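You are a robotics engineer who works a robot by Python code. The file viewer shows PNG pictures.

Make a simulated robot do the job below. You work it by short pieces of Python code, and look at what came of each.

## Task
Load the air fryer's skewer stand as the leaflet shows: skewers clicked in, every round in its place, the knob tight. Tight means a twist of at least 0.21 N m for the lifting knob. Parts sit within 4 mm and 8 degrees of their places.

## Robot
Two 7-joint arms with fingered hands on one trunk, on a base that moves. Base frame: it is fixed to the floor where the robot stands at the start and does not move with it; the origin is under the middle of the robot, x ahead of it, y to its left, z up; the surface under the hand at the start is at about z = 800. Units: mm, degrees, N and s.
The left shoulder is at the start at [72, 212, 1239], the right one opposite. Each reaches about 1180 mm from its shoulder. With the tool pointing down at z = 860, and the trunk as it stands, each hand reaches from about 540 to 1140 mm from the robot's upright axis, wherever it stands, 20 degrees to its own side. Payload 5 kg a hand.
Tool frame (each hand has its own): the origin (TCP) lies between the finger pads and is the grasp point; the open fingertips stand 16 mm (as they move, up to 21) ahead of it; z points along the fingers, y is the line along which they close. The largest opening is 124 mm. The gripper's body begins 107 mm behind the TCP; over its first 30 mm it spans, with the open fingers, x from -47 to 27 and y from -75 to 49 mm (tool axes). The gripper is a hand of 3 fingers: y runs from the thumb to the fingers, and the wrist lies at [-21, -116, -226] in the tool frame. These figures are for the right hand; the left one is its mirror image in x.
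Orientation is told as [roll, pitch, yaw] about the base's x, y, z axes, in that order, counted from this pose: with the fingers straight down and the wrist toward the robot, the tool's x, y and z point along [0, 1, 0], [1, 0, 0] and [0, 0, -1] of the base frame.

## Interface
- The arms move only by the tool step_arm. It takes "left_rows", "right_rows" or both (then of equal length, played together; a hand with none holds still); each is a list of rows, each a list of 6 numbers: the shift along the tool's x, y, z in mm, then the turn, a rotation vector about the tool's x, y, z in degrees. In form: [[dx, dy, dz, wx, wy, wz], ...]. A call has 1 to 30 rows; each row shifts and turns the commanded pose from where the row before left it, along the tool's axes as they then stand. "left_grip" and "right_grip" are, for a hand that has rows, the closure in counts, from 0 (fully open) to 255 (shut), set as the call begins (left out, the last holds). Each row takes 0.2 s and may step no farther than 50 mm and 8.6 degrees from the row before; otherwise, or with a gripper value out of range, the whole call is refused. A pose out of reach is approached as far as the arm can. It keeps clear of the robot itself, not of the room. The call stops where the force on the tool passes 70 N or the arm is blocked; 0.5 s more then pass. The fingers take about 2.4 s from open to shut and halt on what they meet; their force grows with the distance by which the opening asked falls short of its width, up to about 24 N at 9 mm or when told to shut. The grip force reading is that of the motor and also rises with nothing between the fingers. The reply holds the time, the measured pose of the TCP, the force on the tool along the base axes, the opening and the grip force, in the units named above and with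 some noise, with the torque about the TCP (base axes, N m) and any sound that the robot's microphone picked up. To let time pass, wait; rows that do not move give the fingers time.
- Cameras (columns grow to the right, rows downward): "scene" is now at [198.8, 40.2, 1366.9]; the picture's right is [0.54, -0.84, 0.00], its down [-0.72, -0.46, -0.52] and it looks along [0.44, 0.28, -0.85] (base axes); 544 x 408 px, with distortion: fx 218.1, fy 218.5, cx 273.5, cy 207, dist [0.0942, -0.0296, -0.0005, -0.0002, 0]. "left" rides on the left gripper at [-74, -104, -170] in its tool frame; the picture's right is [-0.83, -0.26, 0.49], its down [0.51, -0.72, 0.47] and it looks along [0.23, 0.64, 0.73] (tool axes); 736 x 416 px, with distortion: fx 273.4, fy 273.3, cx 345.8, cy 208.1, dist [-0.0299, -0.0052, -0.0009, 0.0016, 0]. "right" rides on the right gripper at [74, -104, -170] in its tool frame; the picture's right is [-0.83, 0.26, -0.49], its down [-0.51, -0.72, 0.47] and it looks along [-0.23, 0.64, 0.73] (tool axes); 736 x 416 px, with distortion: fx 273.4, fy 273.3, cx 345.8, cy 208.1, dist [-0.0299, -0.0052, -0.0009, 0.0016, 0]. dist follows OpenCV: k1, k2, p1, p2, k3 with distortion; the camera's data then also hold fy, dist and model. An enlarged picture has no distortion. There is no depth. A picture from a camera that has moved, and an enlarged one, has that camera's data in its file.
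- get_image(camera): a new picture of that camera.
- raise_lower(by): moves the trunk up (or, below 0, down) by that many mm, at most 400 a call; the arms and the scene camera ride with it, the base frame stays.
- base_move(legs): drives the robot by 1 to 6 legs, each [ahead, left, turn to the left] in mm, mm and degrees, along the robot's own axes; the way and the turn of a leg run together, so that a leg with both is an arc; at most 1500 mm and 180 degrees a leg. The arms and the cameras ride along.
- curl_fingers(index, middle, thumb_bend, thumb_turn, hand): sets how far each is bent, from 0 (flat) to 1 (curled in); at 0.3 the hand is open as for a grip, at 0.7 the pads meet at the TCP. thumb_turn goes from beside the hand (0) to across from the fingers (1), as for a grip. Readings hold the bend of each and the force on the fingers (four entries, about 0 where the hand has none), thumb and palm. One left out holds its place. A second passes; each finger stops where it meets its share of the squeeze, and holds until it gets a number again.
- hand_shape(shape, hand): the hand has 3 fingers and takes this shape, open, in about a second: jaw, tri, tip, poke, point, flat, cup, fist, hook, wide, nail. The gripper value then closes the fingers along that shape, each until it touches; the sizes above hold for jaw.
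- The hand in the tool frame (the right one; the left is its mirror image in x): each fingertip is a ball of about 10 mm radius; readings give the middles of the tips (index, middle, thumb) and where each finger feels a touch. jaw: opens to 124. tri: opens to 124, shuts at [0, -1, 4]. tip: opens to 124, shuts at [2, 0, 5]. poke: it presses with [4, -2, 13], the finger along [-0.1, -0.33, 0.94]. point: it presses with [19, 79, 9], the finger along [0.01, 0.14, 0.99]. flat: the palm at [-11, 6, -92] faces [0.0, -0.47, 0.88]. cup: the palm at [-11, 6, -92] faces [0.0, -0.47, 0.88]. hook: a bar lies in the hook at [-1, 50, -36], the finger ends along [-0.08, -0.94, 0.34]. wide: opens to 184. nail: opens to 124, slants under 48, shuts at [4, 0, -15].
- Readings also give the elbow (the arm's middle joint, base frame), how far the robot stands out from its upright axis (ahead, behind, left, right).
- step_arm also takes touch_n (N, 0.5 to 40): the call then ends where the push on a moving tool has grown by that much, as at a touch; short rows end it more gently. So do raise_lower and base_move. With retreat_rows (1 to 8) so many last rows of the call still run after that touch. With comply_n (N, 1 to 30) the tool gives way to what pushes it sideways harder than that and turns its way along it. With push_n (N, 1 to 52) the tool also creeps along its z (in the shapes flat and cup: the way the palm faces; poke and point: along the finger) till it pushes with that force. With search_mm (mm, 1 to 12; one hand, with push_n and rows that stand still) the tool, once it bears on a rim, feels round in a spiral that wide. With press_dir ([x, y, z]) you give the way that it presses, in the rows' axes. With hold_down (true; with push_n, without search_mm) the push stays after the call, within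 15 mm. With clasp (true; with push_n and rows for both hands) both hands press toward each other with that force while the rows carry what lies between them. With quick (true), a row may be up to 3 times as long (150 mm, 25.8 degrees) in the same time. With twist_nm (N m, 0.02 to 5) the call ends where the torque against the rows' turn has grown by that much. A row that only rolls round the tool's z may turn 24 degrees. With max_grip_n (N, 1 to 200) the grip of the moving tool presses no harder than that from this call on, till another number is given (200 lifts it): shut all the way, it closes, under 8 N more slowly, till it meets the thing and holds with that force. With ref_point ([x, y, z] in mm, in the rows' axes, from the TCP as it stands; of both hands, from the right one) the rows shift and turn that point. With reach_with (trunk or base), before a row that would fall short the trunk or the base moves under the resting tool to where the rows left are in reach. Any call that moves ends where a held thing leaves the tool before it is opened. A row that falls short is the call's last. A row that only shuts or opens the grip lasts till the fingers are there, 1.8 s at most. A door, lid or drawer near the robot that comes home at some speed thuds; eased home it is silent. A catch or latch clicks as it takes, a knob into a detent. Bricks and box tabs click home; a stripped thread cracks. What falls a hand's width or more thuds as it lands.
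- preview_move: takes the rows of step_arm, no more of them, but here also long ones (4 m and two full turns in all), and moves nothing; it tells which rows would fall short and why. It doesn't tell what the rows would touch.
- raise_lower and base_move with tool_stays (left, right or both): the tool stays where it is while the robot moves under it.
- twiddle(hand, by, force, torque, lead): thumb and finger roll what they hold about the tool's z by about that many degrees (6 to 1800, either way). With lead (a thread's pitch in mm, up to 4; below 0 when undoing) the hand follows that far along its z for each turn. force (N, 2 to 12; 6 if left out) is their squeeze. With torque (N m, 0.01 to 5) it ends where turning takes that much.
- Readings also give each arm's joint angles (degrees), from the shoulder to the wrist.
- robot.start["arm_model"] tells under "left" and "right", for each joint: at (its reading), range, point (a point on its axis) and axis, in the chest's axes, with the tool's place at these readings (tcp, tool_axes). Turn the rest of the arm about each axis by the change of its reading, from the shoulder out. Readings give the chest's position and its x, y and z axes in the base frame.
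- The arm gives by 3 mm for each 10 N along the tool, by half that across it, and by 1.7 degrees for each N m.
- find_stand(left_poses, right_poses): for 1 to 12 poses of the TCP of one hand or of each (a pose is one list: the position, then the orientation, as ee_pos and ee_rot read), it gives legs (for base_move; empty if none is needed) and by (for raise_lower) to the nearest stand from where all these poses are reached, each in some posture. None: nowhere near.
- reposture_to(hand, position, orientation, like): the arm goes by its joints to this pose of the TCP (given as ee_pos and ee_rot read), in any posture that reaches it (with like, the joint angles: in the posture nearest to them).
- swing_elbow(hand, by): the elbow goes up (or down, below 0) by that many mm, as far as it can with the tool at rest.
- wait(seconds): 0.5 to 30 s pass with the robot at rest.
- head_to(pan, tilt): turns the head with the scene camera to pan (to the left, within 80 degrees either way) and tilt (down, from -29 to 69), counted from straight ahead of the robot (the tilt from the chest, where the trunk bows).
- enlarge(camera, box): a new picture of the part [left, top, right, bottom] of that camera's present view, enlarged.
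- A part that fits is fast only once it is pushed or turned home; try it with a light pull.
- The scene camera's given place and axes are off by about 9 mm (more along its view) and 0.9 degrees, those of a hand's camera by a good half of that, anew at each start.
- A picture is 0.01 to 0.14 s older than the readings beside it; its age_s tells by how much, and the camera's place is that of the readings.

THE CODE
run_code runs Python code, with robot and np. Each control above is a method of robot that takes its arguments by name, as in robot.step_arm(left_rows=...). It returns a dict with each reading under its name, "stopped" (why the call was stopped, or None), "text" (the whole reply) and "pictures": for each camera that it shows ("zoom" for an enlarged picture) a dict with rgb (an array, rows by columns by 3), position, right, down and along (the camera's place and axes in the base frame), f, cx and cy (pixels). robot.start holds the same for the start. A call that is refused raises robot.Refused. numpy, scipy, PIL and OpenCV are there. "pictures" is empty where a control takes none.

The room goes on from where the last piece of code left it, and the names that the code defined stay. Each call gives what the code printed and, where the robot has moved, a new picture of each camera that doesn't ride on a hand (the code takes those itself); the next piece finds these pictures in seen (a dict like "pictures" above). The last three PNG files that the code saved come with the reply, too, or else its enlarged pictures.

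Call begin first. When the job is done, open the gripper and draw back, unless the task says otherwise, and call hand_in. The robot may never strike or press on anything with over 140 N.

Request:
begin()

```text
The code runs in /workdir/runs/start0.
t: 0.0
left_ee_pos: [573.6, 638.8, 1108.5]
left_ee_rot: [0.0, -0.1, 0.0]
left_wrist_force: [0.0, 1.4, -0.4]
left_wrist_torque: [-0.03, 0.0, 0.04]
left_grip_width: 123.6
left_finger_force: 0.1
left_shape: jaw
left_bend: [0.3, 0.3, 0.3, 0.97]
left_finger forces: [0.0, 0.0, 0.1, 0.0, 0.0, 0.0]
left_fingertips: [[-8.6, 70.6, 3.7], [15.6, 70.4, 4.7], [0.0, -72.3, 2.0]]
left_joint angles: [20.4, 70.3, 37.3, 108.1, 74.0, -86.8, 5.6]
left_elbow: [84.2, 669.7, 1095.8]
right_ee_pos: [601.5, 10.4, 994.6]
right_ee_rot: [-0.1, -0.2, 0.0]
right_wrist_force: [-0.3, 0.7, -0.2]
right_wrist_torque: [0.0, 0.04, 0.01]
right_grip_width: 123.7
right_finger_force: 0.0
right_shape: jaw
right_bend: [0.3, 0.3, 0.3, 0.97]
right_finger forces: [0.0, 0.0, 0.0, 0.1, 0.0, 0.0]
right_fingertips: [[8.4, 70.4, 4.6], [-15.8, 71.3, 4.8], [0.9, -72.3, 1.4]]
right_joint angles: [47.1, -23.5, -17.5, 129.4, -30.0, -115.2, -2.5]
right_elbow: [249.7, -13.6, 845.4]
trunk travel left (down, up): [-434.0, 130.0]
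robot x, y, heading: [-1.1, -0.1, -0.1]
stands out: [697.0, 260.0, 759.0, 298.0]
chest position: [54.4, -1.6, 1248.5]
chest axes: [[0.8896, 0.0, -0.4566], [0.0, 1.0, 0.0], [0.4566, 0.0, 0.8896]]
head pan, tilt: [32.5, 58.6]
at 0 s; pictures: scene
```

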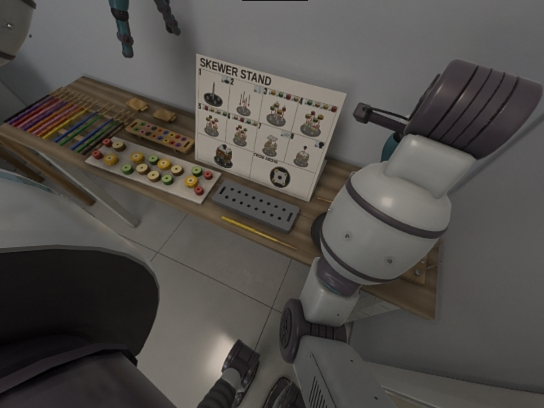

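```python
from PIL import Image
import os, json
print(os.getcwd())
print({k:v for k,v in robot.start.items() if k not in ('pictures','text')})
def save(p, name, s=1):
    im=Image.fromarray(p['rgb'])
    if s!=1: im=im.resize((int(im.width*s),int(im.height*s)),Image.LANCZOS)
    im.save(name)
r=robot.enlarge(camera='scene', box=[185,45,355,205])
print(r['text'])
z=r['pictures']['zoom']; print({k:v for k,v in z.items() if k!='rgb'}, z['rgb'].shape)
save(z,'a.png')
r=robot.get_image(camera='left'); save(r['pictures']['left'],'b.png'); print({k:v for k,v in r['pictures']['left'].items() if k!='rgb'})
r=robot.get_image(camera='right'); save(r['pictures']['right'],'c.png')
```

```text
/workdir/runs/start0
{'stopped': None, 't': 0.0, 'left_ee_pos': [573.6, 638.8, 1108.5], 'left_ee_rot': [0.0, -0.1, 0.0], 'left_wrist_force': [0.0, 1.4, -0.4], 'left_wrist_torque': [-0.03, 0.0, 0.04], 'left_grip_width': 123.6, 'left_finger_force': 0.1, 'left_shape': 'jaw', 'left_bend': [0.3, 0.3, 0.3, 0.97], 'left_finger forces': [0.0, 0.0, 0.1, 0.0, 0.0, 0.0], 'left_fingertips': [[-8.6, 70.6, 3.7], [15.6, 70.4, 4.7], [0.0, -72.3, 2.0]], 'left_joint angles': [20.4, 70.3, 37.3, 108.1, 74.0, -86.8, 5.6], 'left_elbow': [84.2, 669.7, 1095.8], 'right_ee_pos': [601.5, 10.4, 994.6], 'right_ee_rot': [-0.1, -0.2, 0.0], 'right_wrist_force': [-0.3, 0.7, -0.2], 'right_wrist_torque': [0.0, 0.04, 0.01], 'right_grip_width': 123.7, 'right_finger_force': 0.0, 'right_shape': 'jaw', 'right_bend': [0.3, 0.3, 0.3, 0.97], 'right_finger forces': [0.0, 0.0, 0.0, 0.1, 0.0, 0.0], 'right_fingertips': [[8.4, 70.4, 4.6], [-15.8, 71.3, 4.8], [0.9, -72.3, 1.4]], 'right_joint angles': [47.1, -23.5, -17.5, 129.4, -30.0, -115.2, -2.5], 'right_elbow': [249.7, -13.6, 845.4], 'trunk travel left (down, up)': [-434.0, 130.0], 'robot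 x, y, heading': [-1.1, -0.1, -0.1], 'stands out': [697.0, 260.0, 759.0, 298.0], 'chest position': [54.4, -1.6, 1248.5], 'chest axes': [[0.8896, 0.0, -0.4566], [0.0, 1.0, 0.0], [0.4566, 0.0, 0.8896]], 'head pan, tilt': [32.5, 58.6], 'arm_model': {'left': {'at': [20.37, 70.26, 37.32, 108.08, 74.03, -86.79, 5.61], 'range': [[-66.0, 170.0], [-23.0, 147.0], [-147.0, 147.0], [2.0, 144.0], [-164.0, 164.0], [-115.0, 115.0], [-172.0, 172.0]], 'point': [[20.0, 127.9, 0.0], [20.0, 211.7, 0.0], [36.9, 346.8, -45.4], [95.9, 669.4, -122.3], [174.3, 690.0, -1.1], [319.4, 660.7, 260.1], [368.9, 660.7, 236.2]], 'axis': [[0.0, -1.0, 0.0], [0.9375, 0.0, 0.348], [-0.1175, -0.9413, 0.3166], [0.8289, -0.2685, -0.4907], [-0.4834, 0.0975, -0.87], [-0.0426, -0.9952, -0.0879], [-0.9001, 0.0, 0.4358]], 'slides': [False, False, False, False, False, False, False], 'tcp': [525.4, 639.4, 112.4], 'tool_axes': [[0.0, 1.0, -0.0001], [0.8897, 0.0, 0.4566], [0.4566, -0.0001, -0.8897]]}, 'right': {'at': [47.1, -23.49, -17.51, 129.39, -30.0, -115.17, -2.52], 'range': [[-66.0, 170.0], [-23.0, 147.0], [-147.0, 147.0], [2.0, 144.0], [-164.0, 164.0], [-115.0, 115.0], [-172.0, 172.0]], 'point': [[20.0, -128.0, 0.0], [20.0, -211.7, 0.0], [116.4, -154.5, -89.6], [361.6, -11.1, -270.6], [394.1, 0.6, -129.0], [396.3, -11.3, 171.1], [445.9, -11.3, 147.3]], 'axis': [[0.0, -1.0, 0.0], [-0.6807, 0.0, -0.7326], [0.6719, 0.3986, -0.6242], [0.4833, -0.8746, -0.0383], [0.0074, -0.0396, 0.9992], [-0.0192, -0.999, -0.0395], [0.9017, -0.0002, -0.4323]], 'slides': [False, False, False, False, False, False, False], 'tcp': [602.8, 10.0, 24.1], 'tool_axes': [[0.0002, 1.0, -0.0001], [0.8879, -0.0001, 0.46], [0.46, -0.0002, -0.8879]]}}}
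2.67 times; it has an f, cx and cy of its own
{'position': array([ 198.8,   40.2, 1366.9]), 'right': array([ 0.5369, -0.8437,  0.    ]), 'down': array([-0.7201, -0.4583, -0.521 ]), 'along': array([ 0.4395,  0.2797, -0.8536]), 'f': 582.7, 'cx': 280.9, 'cy': 414.8, 'age_s': 0.042} (410, 544, 3)
{'position': array([ 469.9,  566.6, 1279. ]), 'right': array([-0.2619, -0.8299, -0.4927]), 'down': array([-0.7215,  0.5074, -0.4712]), 'along': array([ 0.641 ,  0.2321, -0.7316]), 'f': 273.4, 'cx': 345.8, 'cy': 208.1, 'fy': 273.3, 'dist': array([-0.0299, -0.0052, -0.0009,  0.0016,  0.    ]), 'model': 'radial', 'age_s': 0.042}
at 0 s; pictures: a.png, b.png, c.png
```

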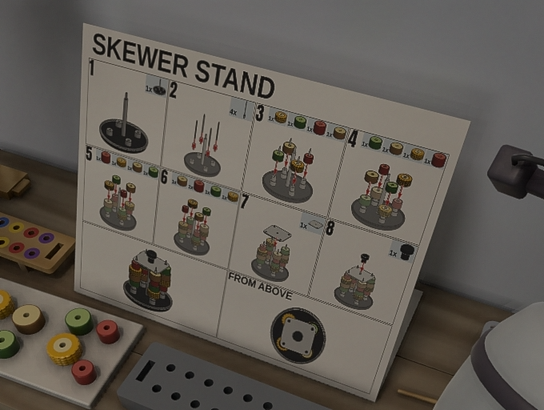

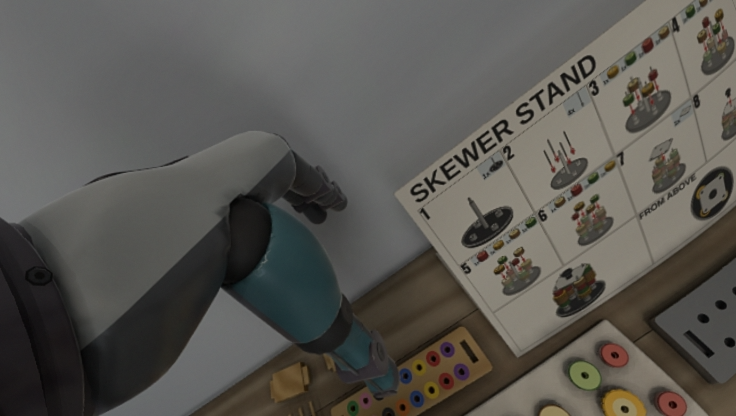

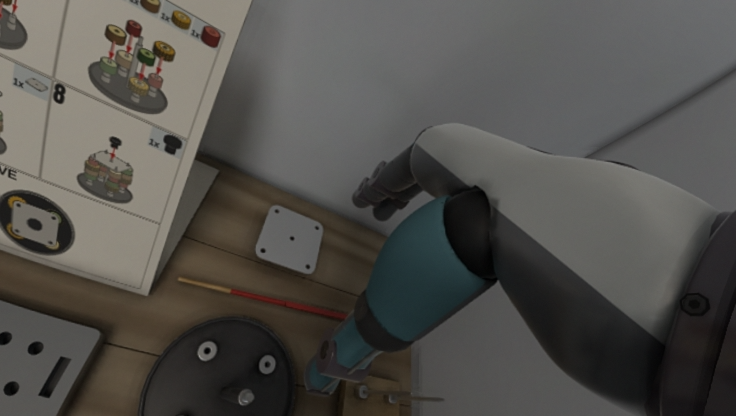

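```python
import cv2
from scipy.spatial.transform import Rotation as Rot
np.set_printoptions(precision=2,suppress=True,linewidth=150)
R0=np.array([[0,1,0],[1,0,0],[0,0,-1.]]).T
def rotm(rpy): return Rot.from_euler('xyz',rpy,degrees=True).as_matrix()@R0
def rpy_of(R): return Rot.from_matrix(R@R0.T).as_euler('xyz',degrees=True)
def Kmat(p): return np.array([[p['f'],0,p['cx']],[0,p.get('fy',p['f']),p['cy']],[0,0,1.]])
def ray(p,u,v):
    d=p.get('dist',None)
    if d is not None:
        x,y=cv2.undistortPointsIter(np.array([[[u,v]]],float),Kmat(p),np.array(d,float),None,None,(3,50,1e-8))[0,0]
    else: x,y=(u-p['cx'])/p['f'],(v-p['cy'])/p['f']
    r=x*np.array(p['right'])+y*np.array(p['down'])+np.array(p['along'])
    return r/np.linalg.norm(r)
def onz(p,u,v,z=800):
    r=ray(p,u,v); o=np.array(p['position']); return o+r*(z-o[2])/r[2]
def proj(p,X):
    X=np.atleast_2d(np.array(X,float))-np.array(p['position'])
    c=np.stack([X@p['right'],X@p['down'],X@p['along']],1)
    d=p.get('dist',None)
    if d is None: d=np.zeros(5)
    uv,_=cv2.projectPoints(c,np.zeros(3),np.zeros(3),Kmat(p),np.array(d,float))
    return uv[:,0,:].squeeze()
def tri(obs):
    A=np.zeros((3,3));b=np.zeros(3)
    for p,u,v in obs:
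        r=ray(p,u,v);M=np.eye(3)-np.outer(r,r);A+=M;b+=M@np.array(p['position'])
    X=np.linalg.solve(A,b)
    return X,[np.linalg.norm(np.cross(X-p['position'],ray(p,u,v))) for p,u,v in obs]
s0=robot.start['pictures']['scene']
for n,uv in dict(shelfL=(84,76),shelfLf=(0,125),shelfRf=(436,319),shelfRb=(441,235),leafL=(196,161),leafR=(309,202),plateA=(85,160),plateB=(203,204),plateC=(222,173),rack=(255,207)).items():
    print(n,onz(s0,*uv))
r=robot.enlarge(camera='scene', box=[0,60,140,190]); save(r['pictures']['zoom'],'a.png',1.5)
r=robot.enlarge(camera='scene', box=[80,100,230,215]); save(r['pictures']['zoom'],'b.png',1.5)
r=robot.enlarge(camera='scene', box=[200,160,350,270]); save(r['pictures']['zoom'],'c.png',1.5)
```

```text
shelfL [ 610.06 1279.98  800.  ]
shelfLf [ 253.09 1240.32  800.  ]
shelfRf [ 438.72 -236.69  800.  ]
shelfRb [ 659.76 -205.72  800.  ]
leafL [503.59 549.64 800.  ]
leafR [564.59 143.35 800.  ]
plateA [309.31 848.62 800.  ]
plateB [384.53 412.57 800.  ]
plateC [510.32 442.16 800.  ]
rack [460.46 273.45 800.  ]
at 0 s; pictures: a.png, b.png, c.png
```

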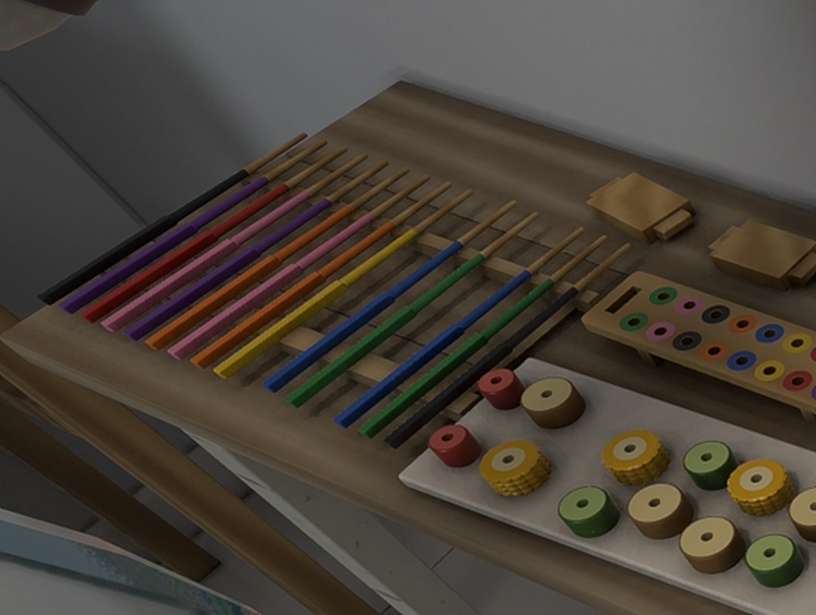

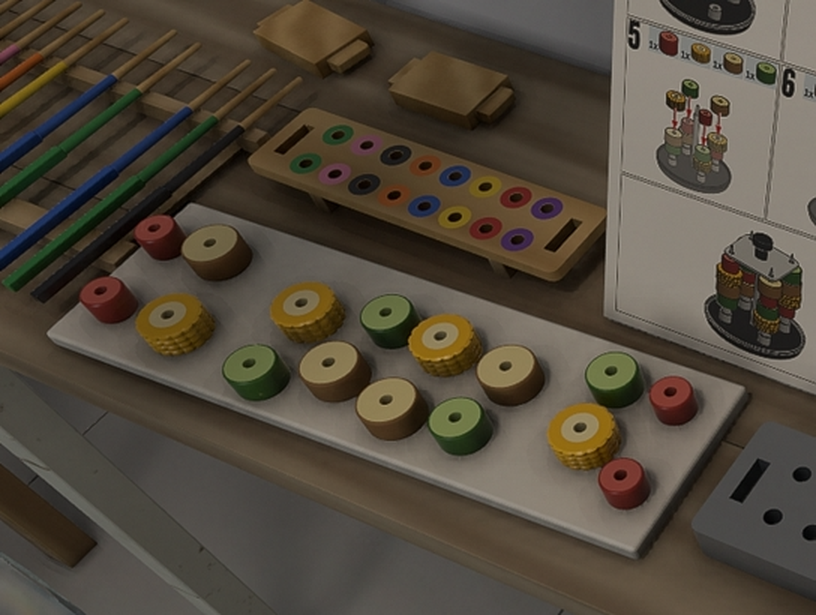

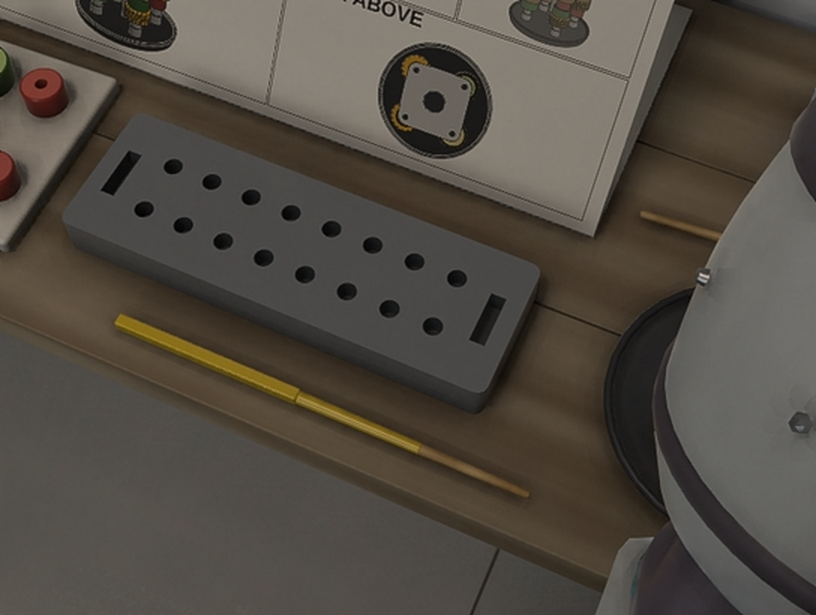

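```python
r=robot.head_to(pan=-30,tilt=45); print(r['text']); save(r['pictures']['scene'],'a.png',1.5)
r=robot.head_to(pan=0,tilt=20); save(r['pictures']['scene'],'b.png',1.5)
r=robot.head_to(pan=70,tilt=35); save(r['pictures']['scene'],'c.png',1.5)
```

```text
t: 1.7
left_ee_pos: [573.6, 638.8, 1108.5]
left_ee_rot: [0.0, -0.1, 0.0]
left_wrist_force: [0.5, -0.2, -0.4]
left_wrist_torque: [-0.02, -0.02, 0.03]
left_grip_width: 123.6
left_finger_force: 0.1
left_shape: jaw
left_bend: [0.3, 0.3, 0.3, 0.97]
left_finger forces: [0.0, 0.0, 0.1, 0.0, 0.0, 0.1]
left_fingertips: [[-8.6, 70.6, 3.7], [15.6, 70.4, 4.7], [0.0, -72.3, 2.0]]
left_joint angles: [20.4, 70.3, 37.3, 108.1, 74.0, -86.8, 5.6]
left_elbow: [84.2, 669.7, 1095.8]
right_ee_pos: [601.5, 10.4, 994.6]
right_ee_rot: [-0.1, -0.2, 0.0]
right_wrist_force: [0.4, -0.4, 0.9]
right_wrist_torque: [0.0, 0.0, 0.0]
right_grip_width: 123.7
right_finger_force: 0.0
right_shape: jaw
right_bend: [0.3, 0.3, 0.3, 0.97]
right_finger forces: [0.0, 0.0, 0.1, 0.1, 0.0, 0.0]
right_fingertips: [[8.4, 70.4, 4.6], [-15.8, 71.3, 4.8], [0.9, -72.3, 1.4]]
right_joint angles: [47.1, -23.5, -17.5, 129.4, -30.0, -115.2, -2.5]
right_elbow: [249.7, -13.6, 845.4]
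trunk travel left (down, up): [-434.0, 130.0]
robot x, y, heading: [-1.1, -0.1, -0.1]
stands out: [697.0, 260.0, 759.0, 298.0]
chest position: [54.4, -1.6, 1248.5]
chest axes: [[0.8897, 0.0, -0.4566], [0.0, 1.0, 0.0], [0.4566, 0.0, 0.8897]]
head pan, tilt: [-29.9, 44.9]
Traceback (most recent call last):
  File "code3", line 2, in <module>
    r=robot.head_to(pan=-30,tilt=45); print(r['text']); save(r['pictures']['scene'],'a.png',1.5)
                                                             ~~~~~~~~~~~~~^^^^^^^^^
KeyError: 'scene'
at 2 s; pictures: scene
```

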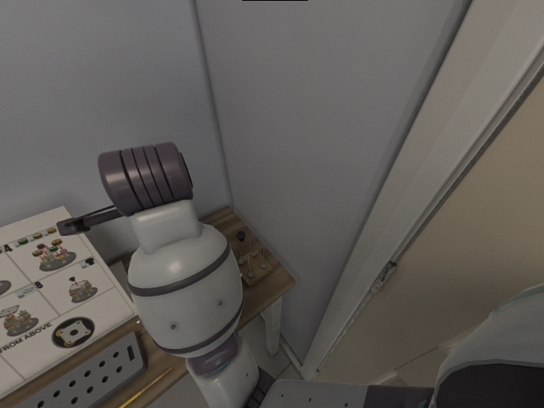

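```python
def pic(cam): return robot.get_image(camera=cam)['pictures'][cam]
def zoom(cam,box): return robot.enlarge(camera=cam,box=[int(b) for b in box])['pictures']['zoom']
s1=seen['scene']
print({k:v for k,v in s1.items() if k!='rgb'})
for n,uv in dict(corner=(230,206),fr=(296,283)).items(): print(n,onz(s1,*uv))
for n,uv in dict(floor1=(303,378),floor2=(281,346),leg=(272,355)).items(): print(n,onz(s1,*uv,z=0))
save(zoom('scene',[205,195,305,300]),'a.png',1.5)
robot.head_to(pan=-75,tilt=45); s2=pic('scene'); save(s2,'b.png',1.5)
robot.head_to(pan=75,tilt=45); s3=pic('scene'); save(s3,'c.png',1.5)
```

```text
{'position': array([ 214. ,  -45.1, 1386.8]), 'right': array([-0.5 , -0.87,  0.  ]), 'down': array([-0.61,  0.35, -0.71]), 'along': array([ 0.61, -0.35, -0.71]), 'f': 218.1, 'cx': 273.5, 'cy': 207.0, 'fy': 218.5, 'dist': array([ 0.09, -0.03, -0.  , -0.  ,  0.  ]), 'model': 'radial', 'age_s': 0.046}
corner [ 811.3  -197.41  800.  ]
fr [ 431.63 -243.05  800.  ]
floor1 [ 314.81 -270.8     0.  ]
floor2 [ 479.97 -244.9     0.  ]
leg [ 470.03 -183.41    0.  ]
at 6 s; pictures: scene, a.png, b.png, c.png
```

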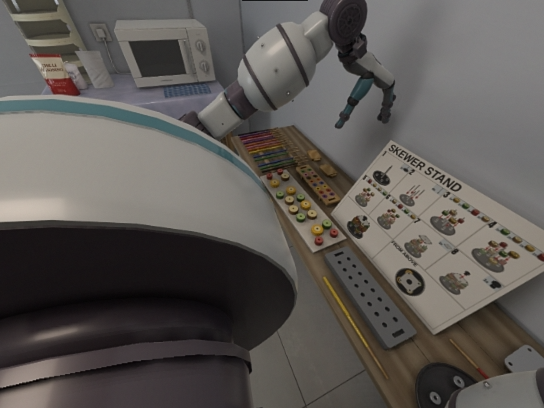

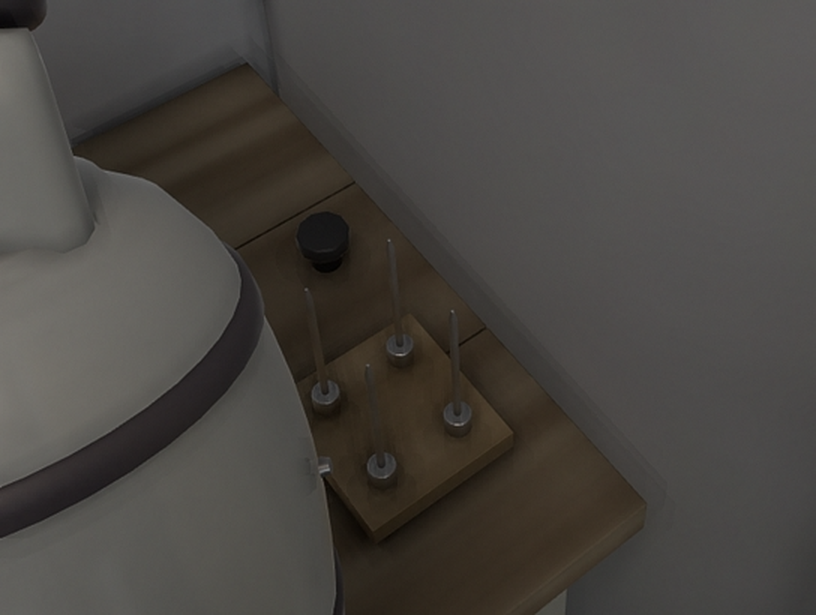

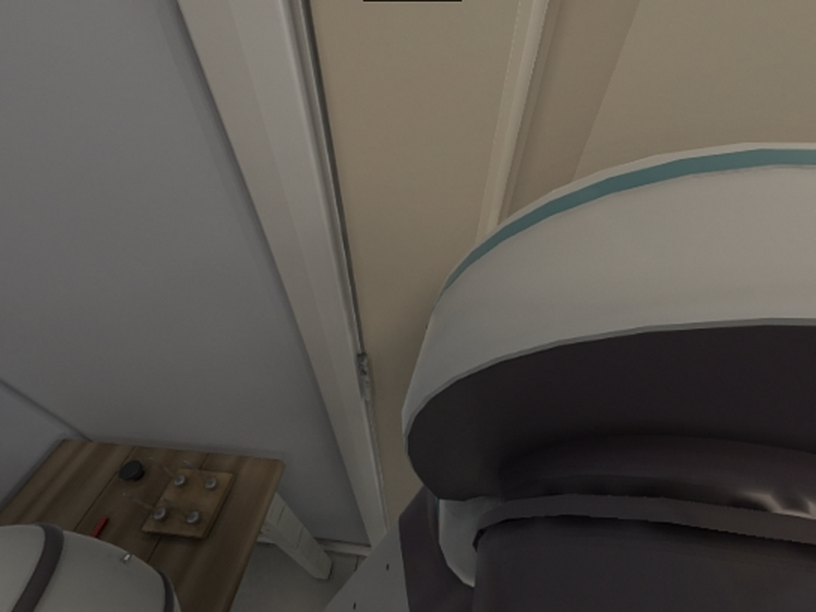

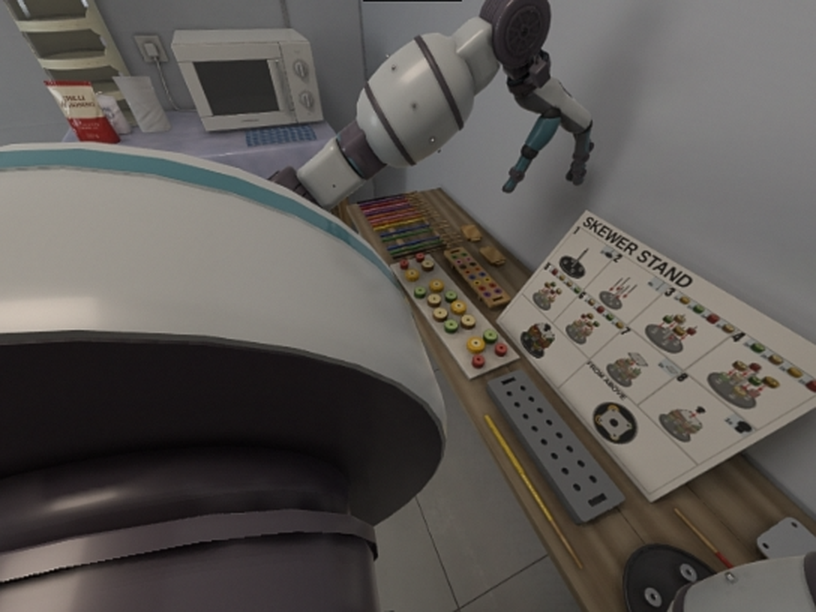

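```python
robot.head_to(pan=32,tilt=45); s4=pic('scene'); save(s4,'s4.png',1.5)
print(proj(s4,[onz(s0,196,161),onz(s0,309,202)]))
for n,(a,b) in dict(TL=((196,54),(391,140)),TR=((347,94),(544,262))).items(): print(n,tri([(s0,*a),(s3,*b)]))
```

```text
[[196.45 221.78]
 [308.51 262.71]]
TL (array([ 709.96,  644.27, 1017.96]), [np.float64(0.1659862829374621), np.float64(0.1659862829379222)])
TR (array([ 503.28,  131.03, 1165.19]), [np.float64(21.52680099488473), np.float64(21.526800994884667)])
at 8 s; pictures: scene, s4.png
```

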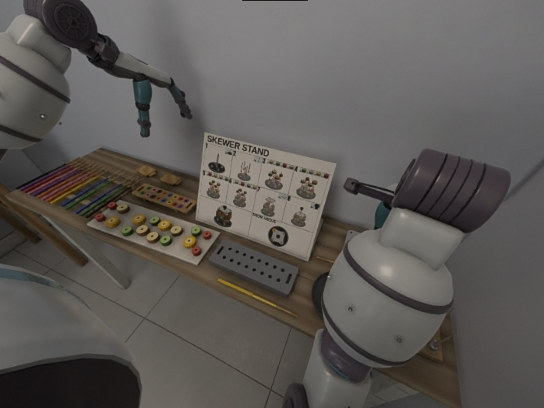

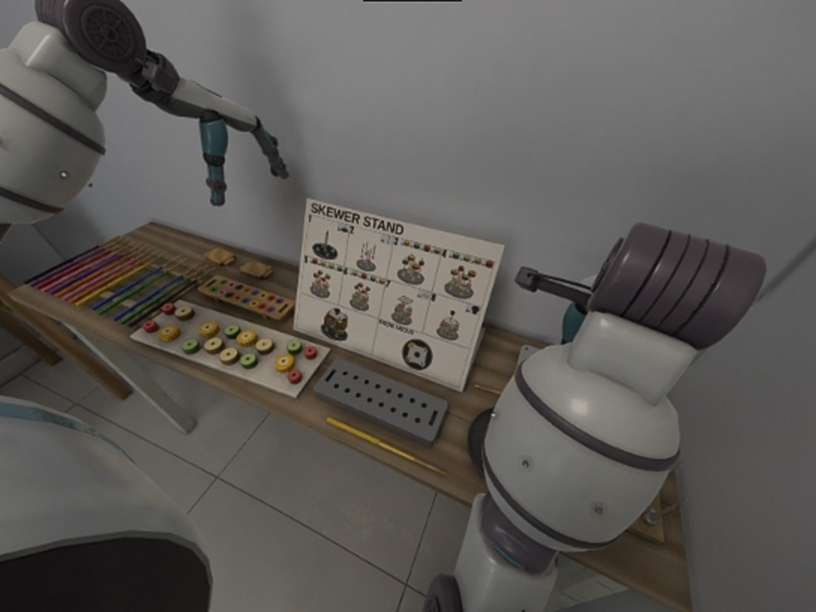

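```python
def bright(a,g=1.8): return np.clip(a.astype(float)*g,0,255).astype(np.uint8)
def sv(p,name,s=1,g=1.6):
    a=p['rgb'] if isinstance(p,dict) else p
    im=Image.fromarray(bright(a,g))
    if s!=1: im=im.resize((int(im.width*s),int(im.height*s)),Image.BICUBIC)
    im.save(name)
sv(zoom('scene',[196,135,276,195]),'a.png',2)
sv(zoom('scene',[255,152,335,212]),'b.png',2)
sv(zoom('scene',[192,168,272,240]),'c.png',2)
```

```text
at 8 s; pictures: a.png, b.png, c.png
```

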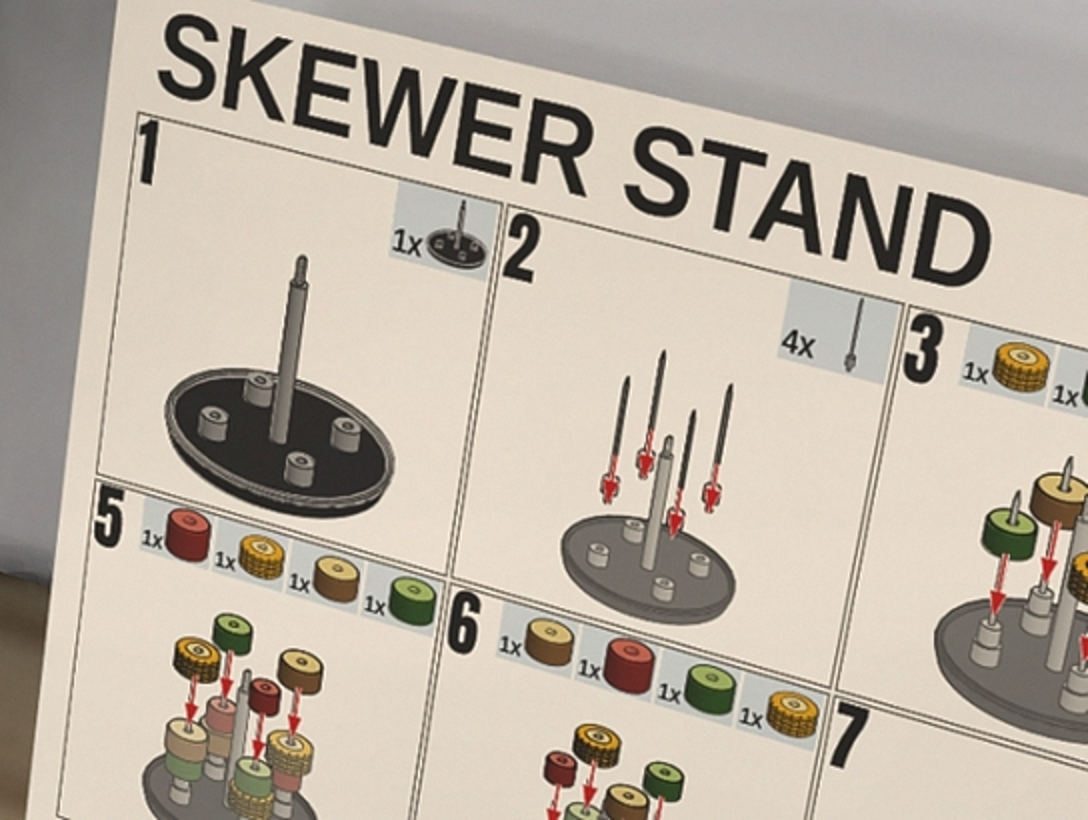

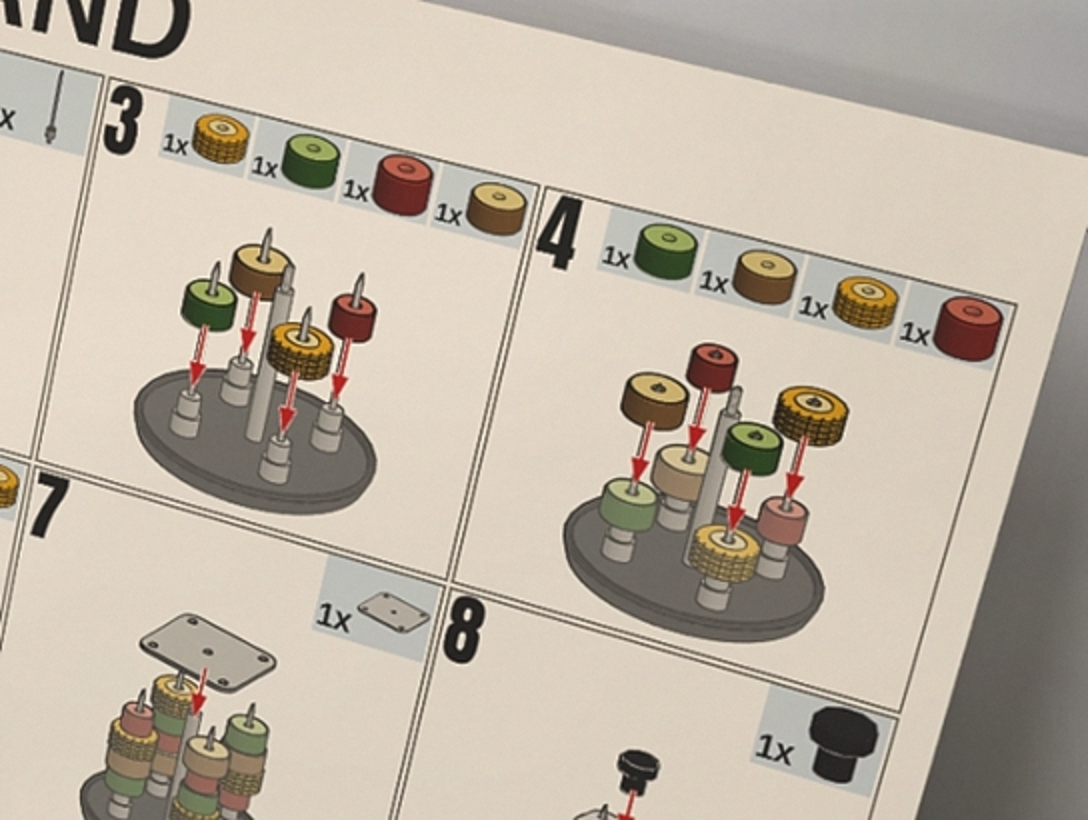

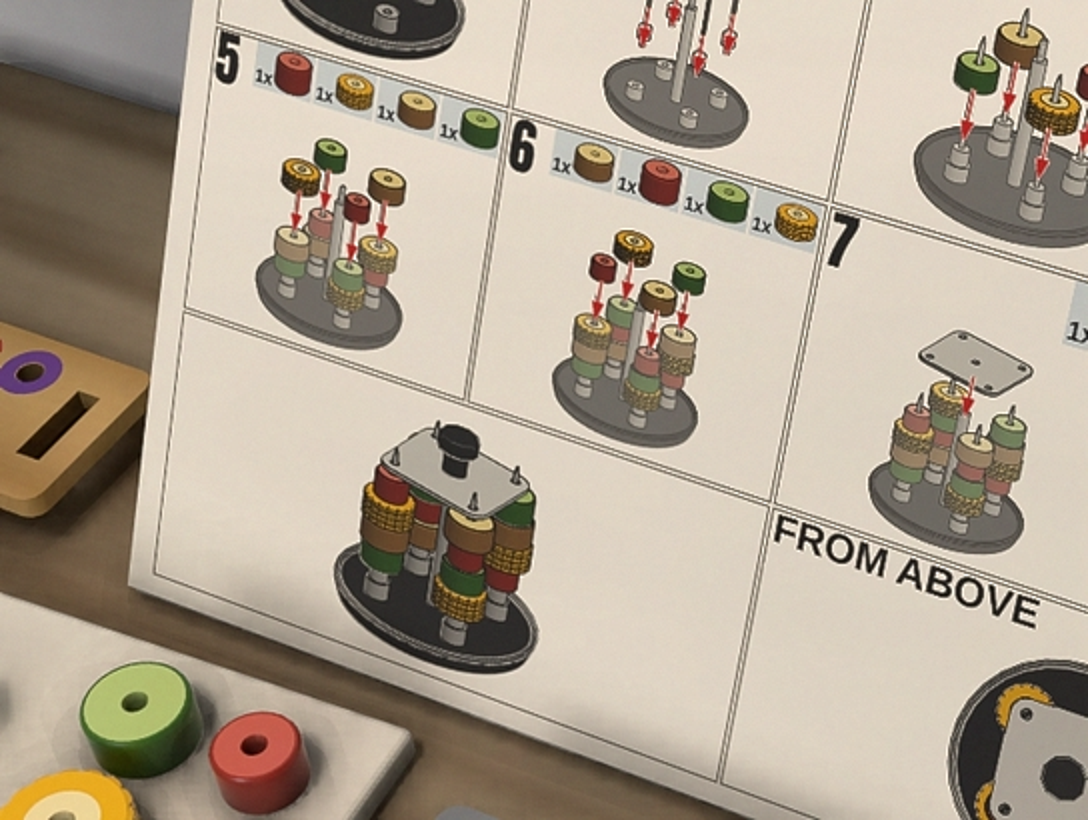

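```python
sv(zoom('scene',[248,190,328,262]),'a.png',2)
sv(zoom('scene',[258,218,298,254]),'b.png',1.5)
sv(zoom('scene',[200,172,260,232]),'c.png',2)
```

```text
at 8 s; pictures: a.png, b.png, c.png
```

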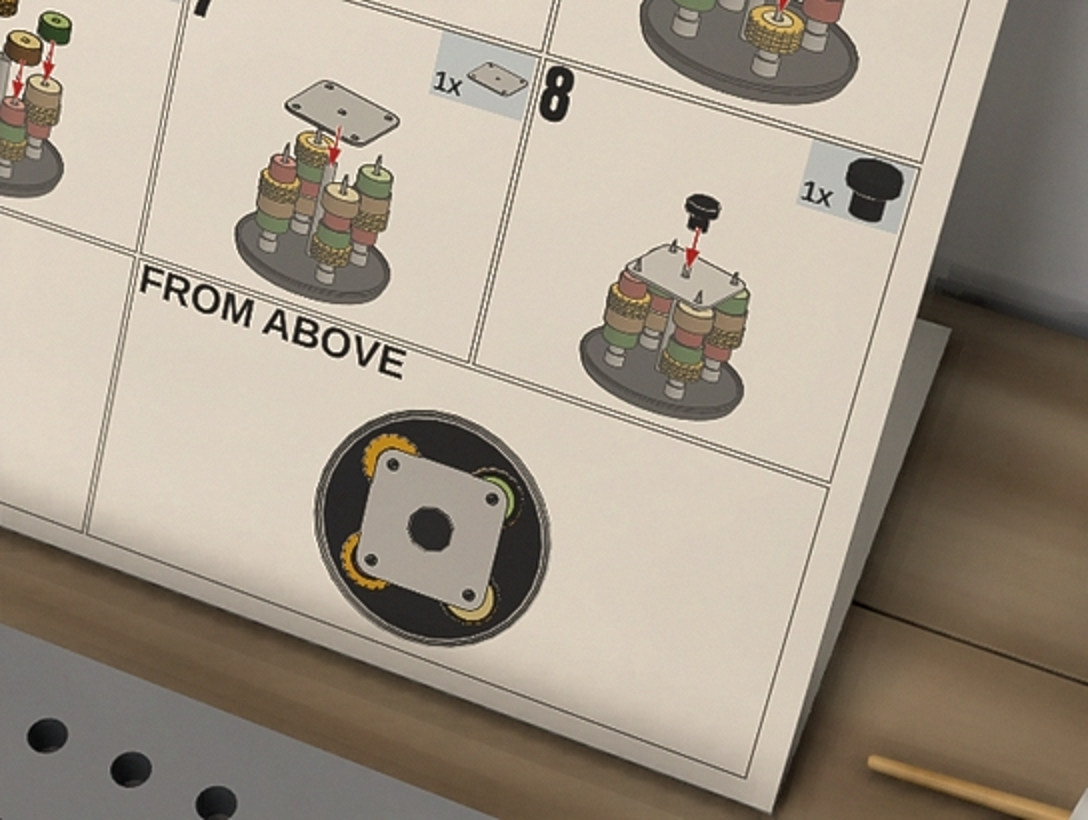

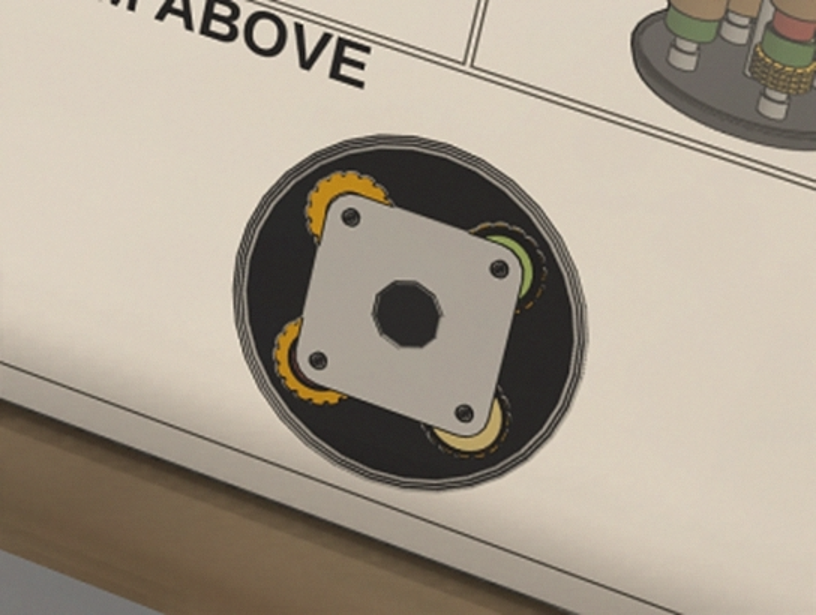

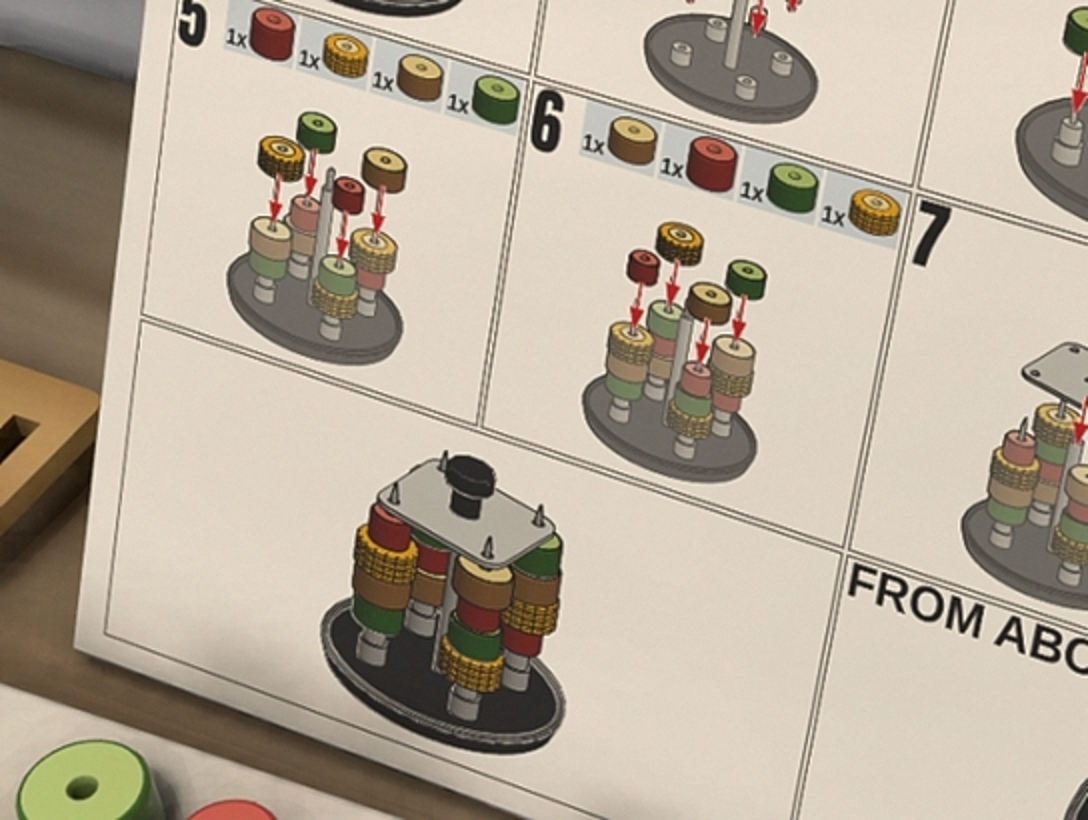

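```python
S={}
def upd(r):
    global S
    S={**S,**{k:v for k,v in r.items() if k not in('pictures',)}}
    S['last']=r
    return r
upd(robot.wait(seconds=0.5))
def pose(h): return np.array(S[h+'_ee_pos'],float), rotm(S[h+'_ee_rot'])
def mkrows(p0,Ra,p1,Rb,step=40,astep=7,n=None):
    p0=np.array(p0,float);p1=np.array(p1,float)
    rv=Rot.from_matrix(Ra.T@Rb).as_rotvec()
    if n is None: n=max(1,int(np.ceil(np.linalg.norm(p1-p0)/step)),int(np.ceil(np.degrees(np.linalg.norm(rv))/astep)))
    rows=[];R=Ra.copy();dR=Rot.from_rotvec(rv/n).as_matrix()
    for i in range(n):
        rows.append([float(x) for x in list(R.T@((p1-p0)/n))+list(np.degrees(rv/n))]);R=R@dR
    return rows
def asR(R,h):
    if R is None: return pose(h)[1]
    R=np.array(R,float)
    return rotm(R) if R.shape==(3,) else R
def brief(h,r=None):
    r=r or S
    t=r['text'] if 'text' in r else ''
    known=('t:','left_','right_','trunk travel','robot x','stands out','chest','head pan')
    extra=[l for l in t.split('\n') if not l.startswith(known)]
    print(h,'t',r['t'],'pos',r[h+'_ee_pos'],'rot',r[h+'_ee_rot'],'F',r[h+'_wrist_force'],'T',r[h+'_wrist_torque'],'w',r[h+'_grip_width'],'ff',r[h+'_finger_force'],'elb',r[h+'_elbow'],'stop',r.get('stopped'),extra if extra else '')
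def prev(h,p1,R=None):
    p0,Ra=pose(h); rows=mkrows(p0,Ra,p1,asR(R,h))
    if len(rows)>30: rows=mkrows(p0,Ra,p1,asR(R,h),n=30)
    r=robot.preview_move(**{h+'_rows':rows}); print(r['text']); return r
def go(h,p1,R=None,step=40,astep=7,grip=None,quiet=False,pad=0,**kw):
    p0,Ra=pose(h); rows=mkrows(p0,Ra,p1,asR(R,h),step,astep)+[[0]*6]*pad
    while rows:
        a={h+'_rows':rows[:30]}; rows=rows[30:]
        if grip is not None: a[h+'_grip']=grip
        r=upd(robot.step_arm(**a,**kw))
        if r['stopped']: break
    if not quiet or r['stopped']: brief(h,r)
    return r
prev('right',[560,10,1150],[0,0,0])
prev('left',[400,750,1200],[0,0,90])
```

```text
right hand would fall short: row 1, 2, 3, 4, 5 (row 1: joint 2, 6 at its end (1 is at the shoulder); short by 30.0 mm and 0.0 degrees; another posture of the arm reaches the last pose; with reach_with the robot looks for a place from which the rows are in reach)
right fingertips at the last pose, as now bent (base frame): [[631.0, 18.0, 1146.0], [632.0, -7.0, 1145.0], [488.0, 9.0, 1148.0]]
every row is in reach
left fingertips at the last pose, as now bent (base frame): [[409.0, 822.0, 1196.0], [384.0, 822.0, 1195.0], [400.0, 679.0, 1198.0]]
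at 8 s; pictures: scene
```

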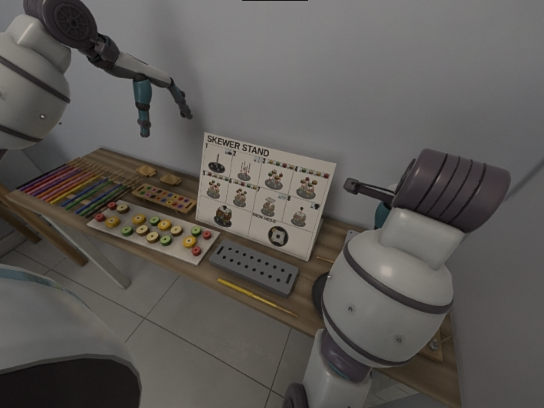

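```python
go('left',[330,750,1200],[0,0,80])
a=pic('left'); sv(a,'a.png')
prev('left',[100,850,1200],[0,0,150])
```

```text
left t 11.2 pos [331.5, 749.5, 1200.4] rot [0.2, 0.2, 79.9] F [-1.1, 0.0, 0.8] T [0.0, 0.0, 0.0] w 123.7 ff 0.0 elb [-78.3, 662.9, 1180.7] stop None ["left joints allow a turn about the tool's z of: [160.0, -10.0]"]
left hand would fall short: row 5, 6, 7, 8, 9, 10, 11 (row 5: joint 1, 6 at its end (1 is at the shoulder); short by 11.0 mm and 3.0 degrees; another posture of the arm reaches the last pose; with reach_with the robot looks for a place from which the rows are in reach)
left fingertips at the last pose, as now bent (base frame): [[40.0, 894.0, 1196.0], [27.0, 873.0, 1195.0], [160.0, 815.0, 1198.0]]
at 11 s; pictures: scene, a.png
```

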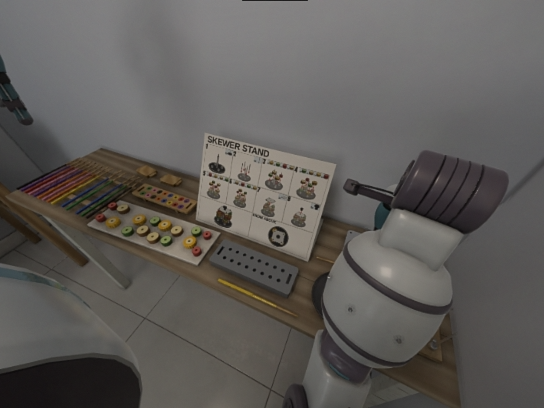

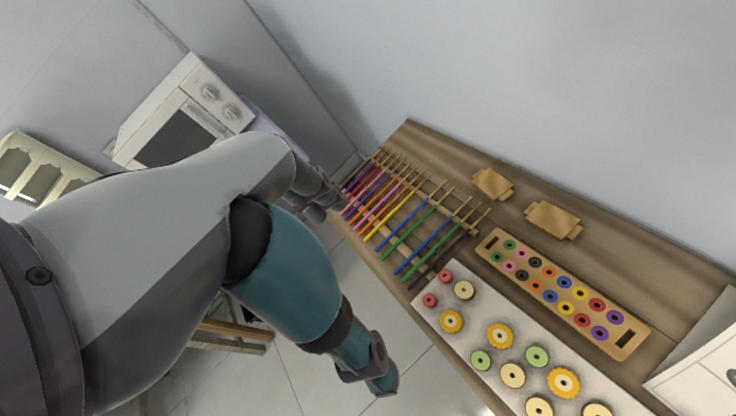

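```python
AM=robot.start['arm_model']
def chest():
    return np.array(S['chest position'],float), np.array(S['chest axes'],float).T
def fk(h,q,ch=None):
    m=AM[h]; cp,cR=ch or chest()
    R=np.eye(3);t=np.zeros(3);pts=[]
    for i in range(7):
        a=np.array(m['axis'][i]);a=a/np.linalg.norm(a);p=np.array(m['point'][i])
        pts.append(cp+cR@(R@p+t))
        Ri=Rot.from_rotvec(a*np.radians(q[i]-m['at'][i])).as_matrix()
        t=t+R@(p-Ri@p);R=R@Ri
    return cp+cR@(R@np.array(m['tcp'])+t), cR@R@np.array(m['tool_axes']).T, np.array(pts)
for h in ('left','right'):
    p,R,pts=fk(h,S[h+'_joint angles']); print(p,rpy_of(R),S[h+'_ee_pos'],S[h+'_ee_rot']); print(pts)
print(S['left_joint angles'])
from scipy.optimize import least_squares
def camdir(h,R):
    return R@np.array([0.23 if h=='left' else -0.23,0.64,0.73])
q0=np.array(S['left_joint angles']);rg=np.array(AM['left']['range'])
def f(q):
    p,R,pts=fk('left',q)
    d=R@np.array([-0.1,0.75,0.55]); d/=np.linalg.norm(d)
    return np.r_[(d-np.array([-0.7,-0.3,-0.62]))*300,(p-[200,800,1200])*0.1,(q-q0)*0.1]
o=least_squares(f,q0,bounds=(rg[:,0]+8,rg[:,1]-8)) if np.all((q0>rg[:,0]+8)&(q0<rg[:,1]-8)) else least_squares(f,np.clip(q0,rg[:,0]+9,rg[:,1]-9),bounds=(rg[:,0]+8,rg[:,1]-8))
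p,R,pts=fk('left',o.x);print(o.x,p,rpy_of(R),camdir('left',R));print(pts)
```

```text
[ 331.6   750.23 1200.65] [ 0.19  0.07 79.85] [331.5, 749.5, 1200.4] [0.2, 0.2, 79.9]
[[  72.23  128.   1241.89]
 [  72.24  211.8  1241.87]
 [  19.13  343.03 1218.28]
 [ -78.1   663.54 1182.46]
 [  41.73  680.16 1263.84]
 [ 290.97  640.12 1426.33]
 [ 296.7   672.67 1382.41]]
[602.03   9.91 994.67] [-0.03 -0.16 -0.04] [601.9, 10.5, 994.2] [-0.1, -0.2, 0.0]
[[  72.2  -127.9  1241.94]
 [  72.19 -211.6  1241.96]
 [ 116.53 -154.64 1117.94]
 [ 250.92  -11.79  844.12]
 [ 345.14    0.12  954.68]
 [ 485.67  -11.24 1219.86]
 [ 518.88  -11.27 1176.  ]]
[-39.1, 66.1, 100.7, 121.2, 57.7, -115.2, 68.0]
[ -58.     71.21   66.14   83.44  101.14 -107.    164.  ] [231.51 804.45 844.74] [  19.19    3.71 -163.67] [-0.45 -0.61 -0.65]
[[  72.23  128.   1241.89]
 [  72.24  211.8  1241.87]
 [  26.22  347.68 1237.79]
 [ -48.99  675.34 1216.6 ]
 [  56.76  764.49 1170.47]
 [ 313.51  884.75 1071.75]
 [ 288.51  862.4  1028.21]]
at 11 s; pictures: none, as the robot has not moved
```

```python
upd(robot.head_to(pan=80,tilt=15)); a=pic('scene'); sv(a,'a.png',1.5,1.2)
upd(robot.head_to(pan=-80,tilt=15)); a=pic('scene'); sv(a,'b.png',1.5,1.2)
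Rl=Rot.from_euler('z',60,degrees=True).as_matrix()@rotm([0,-60,0])
# roll the hand so the fingers' side points backward
Rt=np.array([[0,0,0]]*3,float)
z=np.array([0.1,0.95,-0.3]);z/=np.linalg.norm(z); y=np.array([-1,0,-0.3]); y-=z*(y@z); y/=np.linalg.norm(y); Rt=np.stack([np.cross(y,z),y,z],1)
print(rpy_of(Rt),camdir('left',Rt))
prev('left',[150,950,1250],Rt)
```

```text
[-71.75  16.87 179.46] [-0.48  0.63 -0.61]
left hand would fall short: row 19 (row 19: joint 6, 7 at its end (1 is at the shoulder); short by 11.0 mm and 6.0 degrees; another posture of the arm reaches the last pose; with reach_with the robot looks for a place from which the rows are in reach)
left fingertips at the last pose, as now bent (base frame): [[79.0, 956.0, 1237.0], [85.0, 949.0, 1213.0], [218.0, 950.0, 1271.0]]
at 16 s; pictures: scene, a.png, b.png
```

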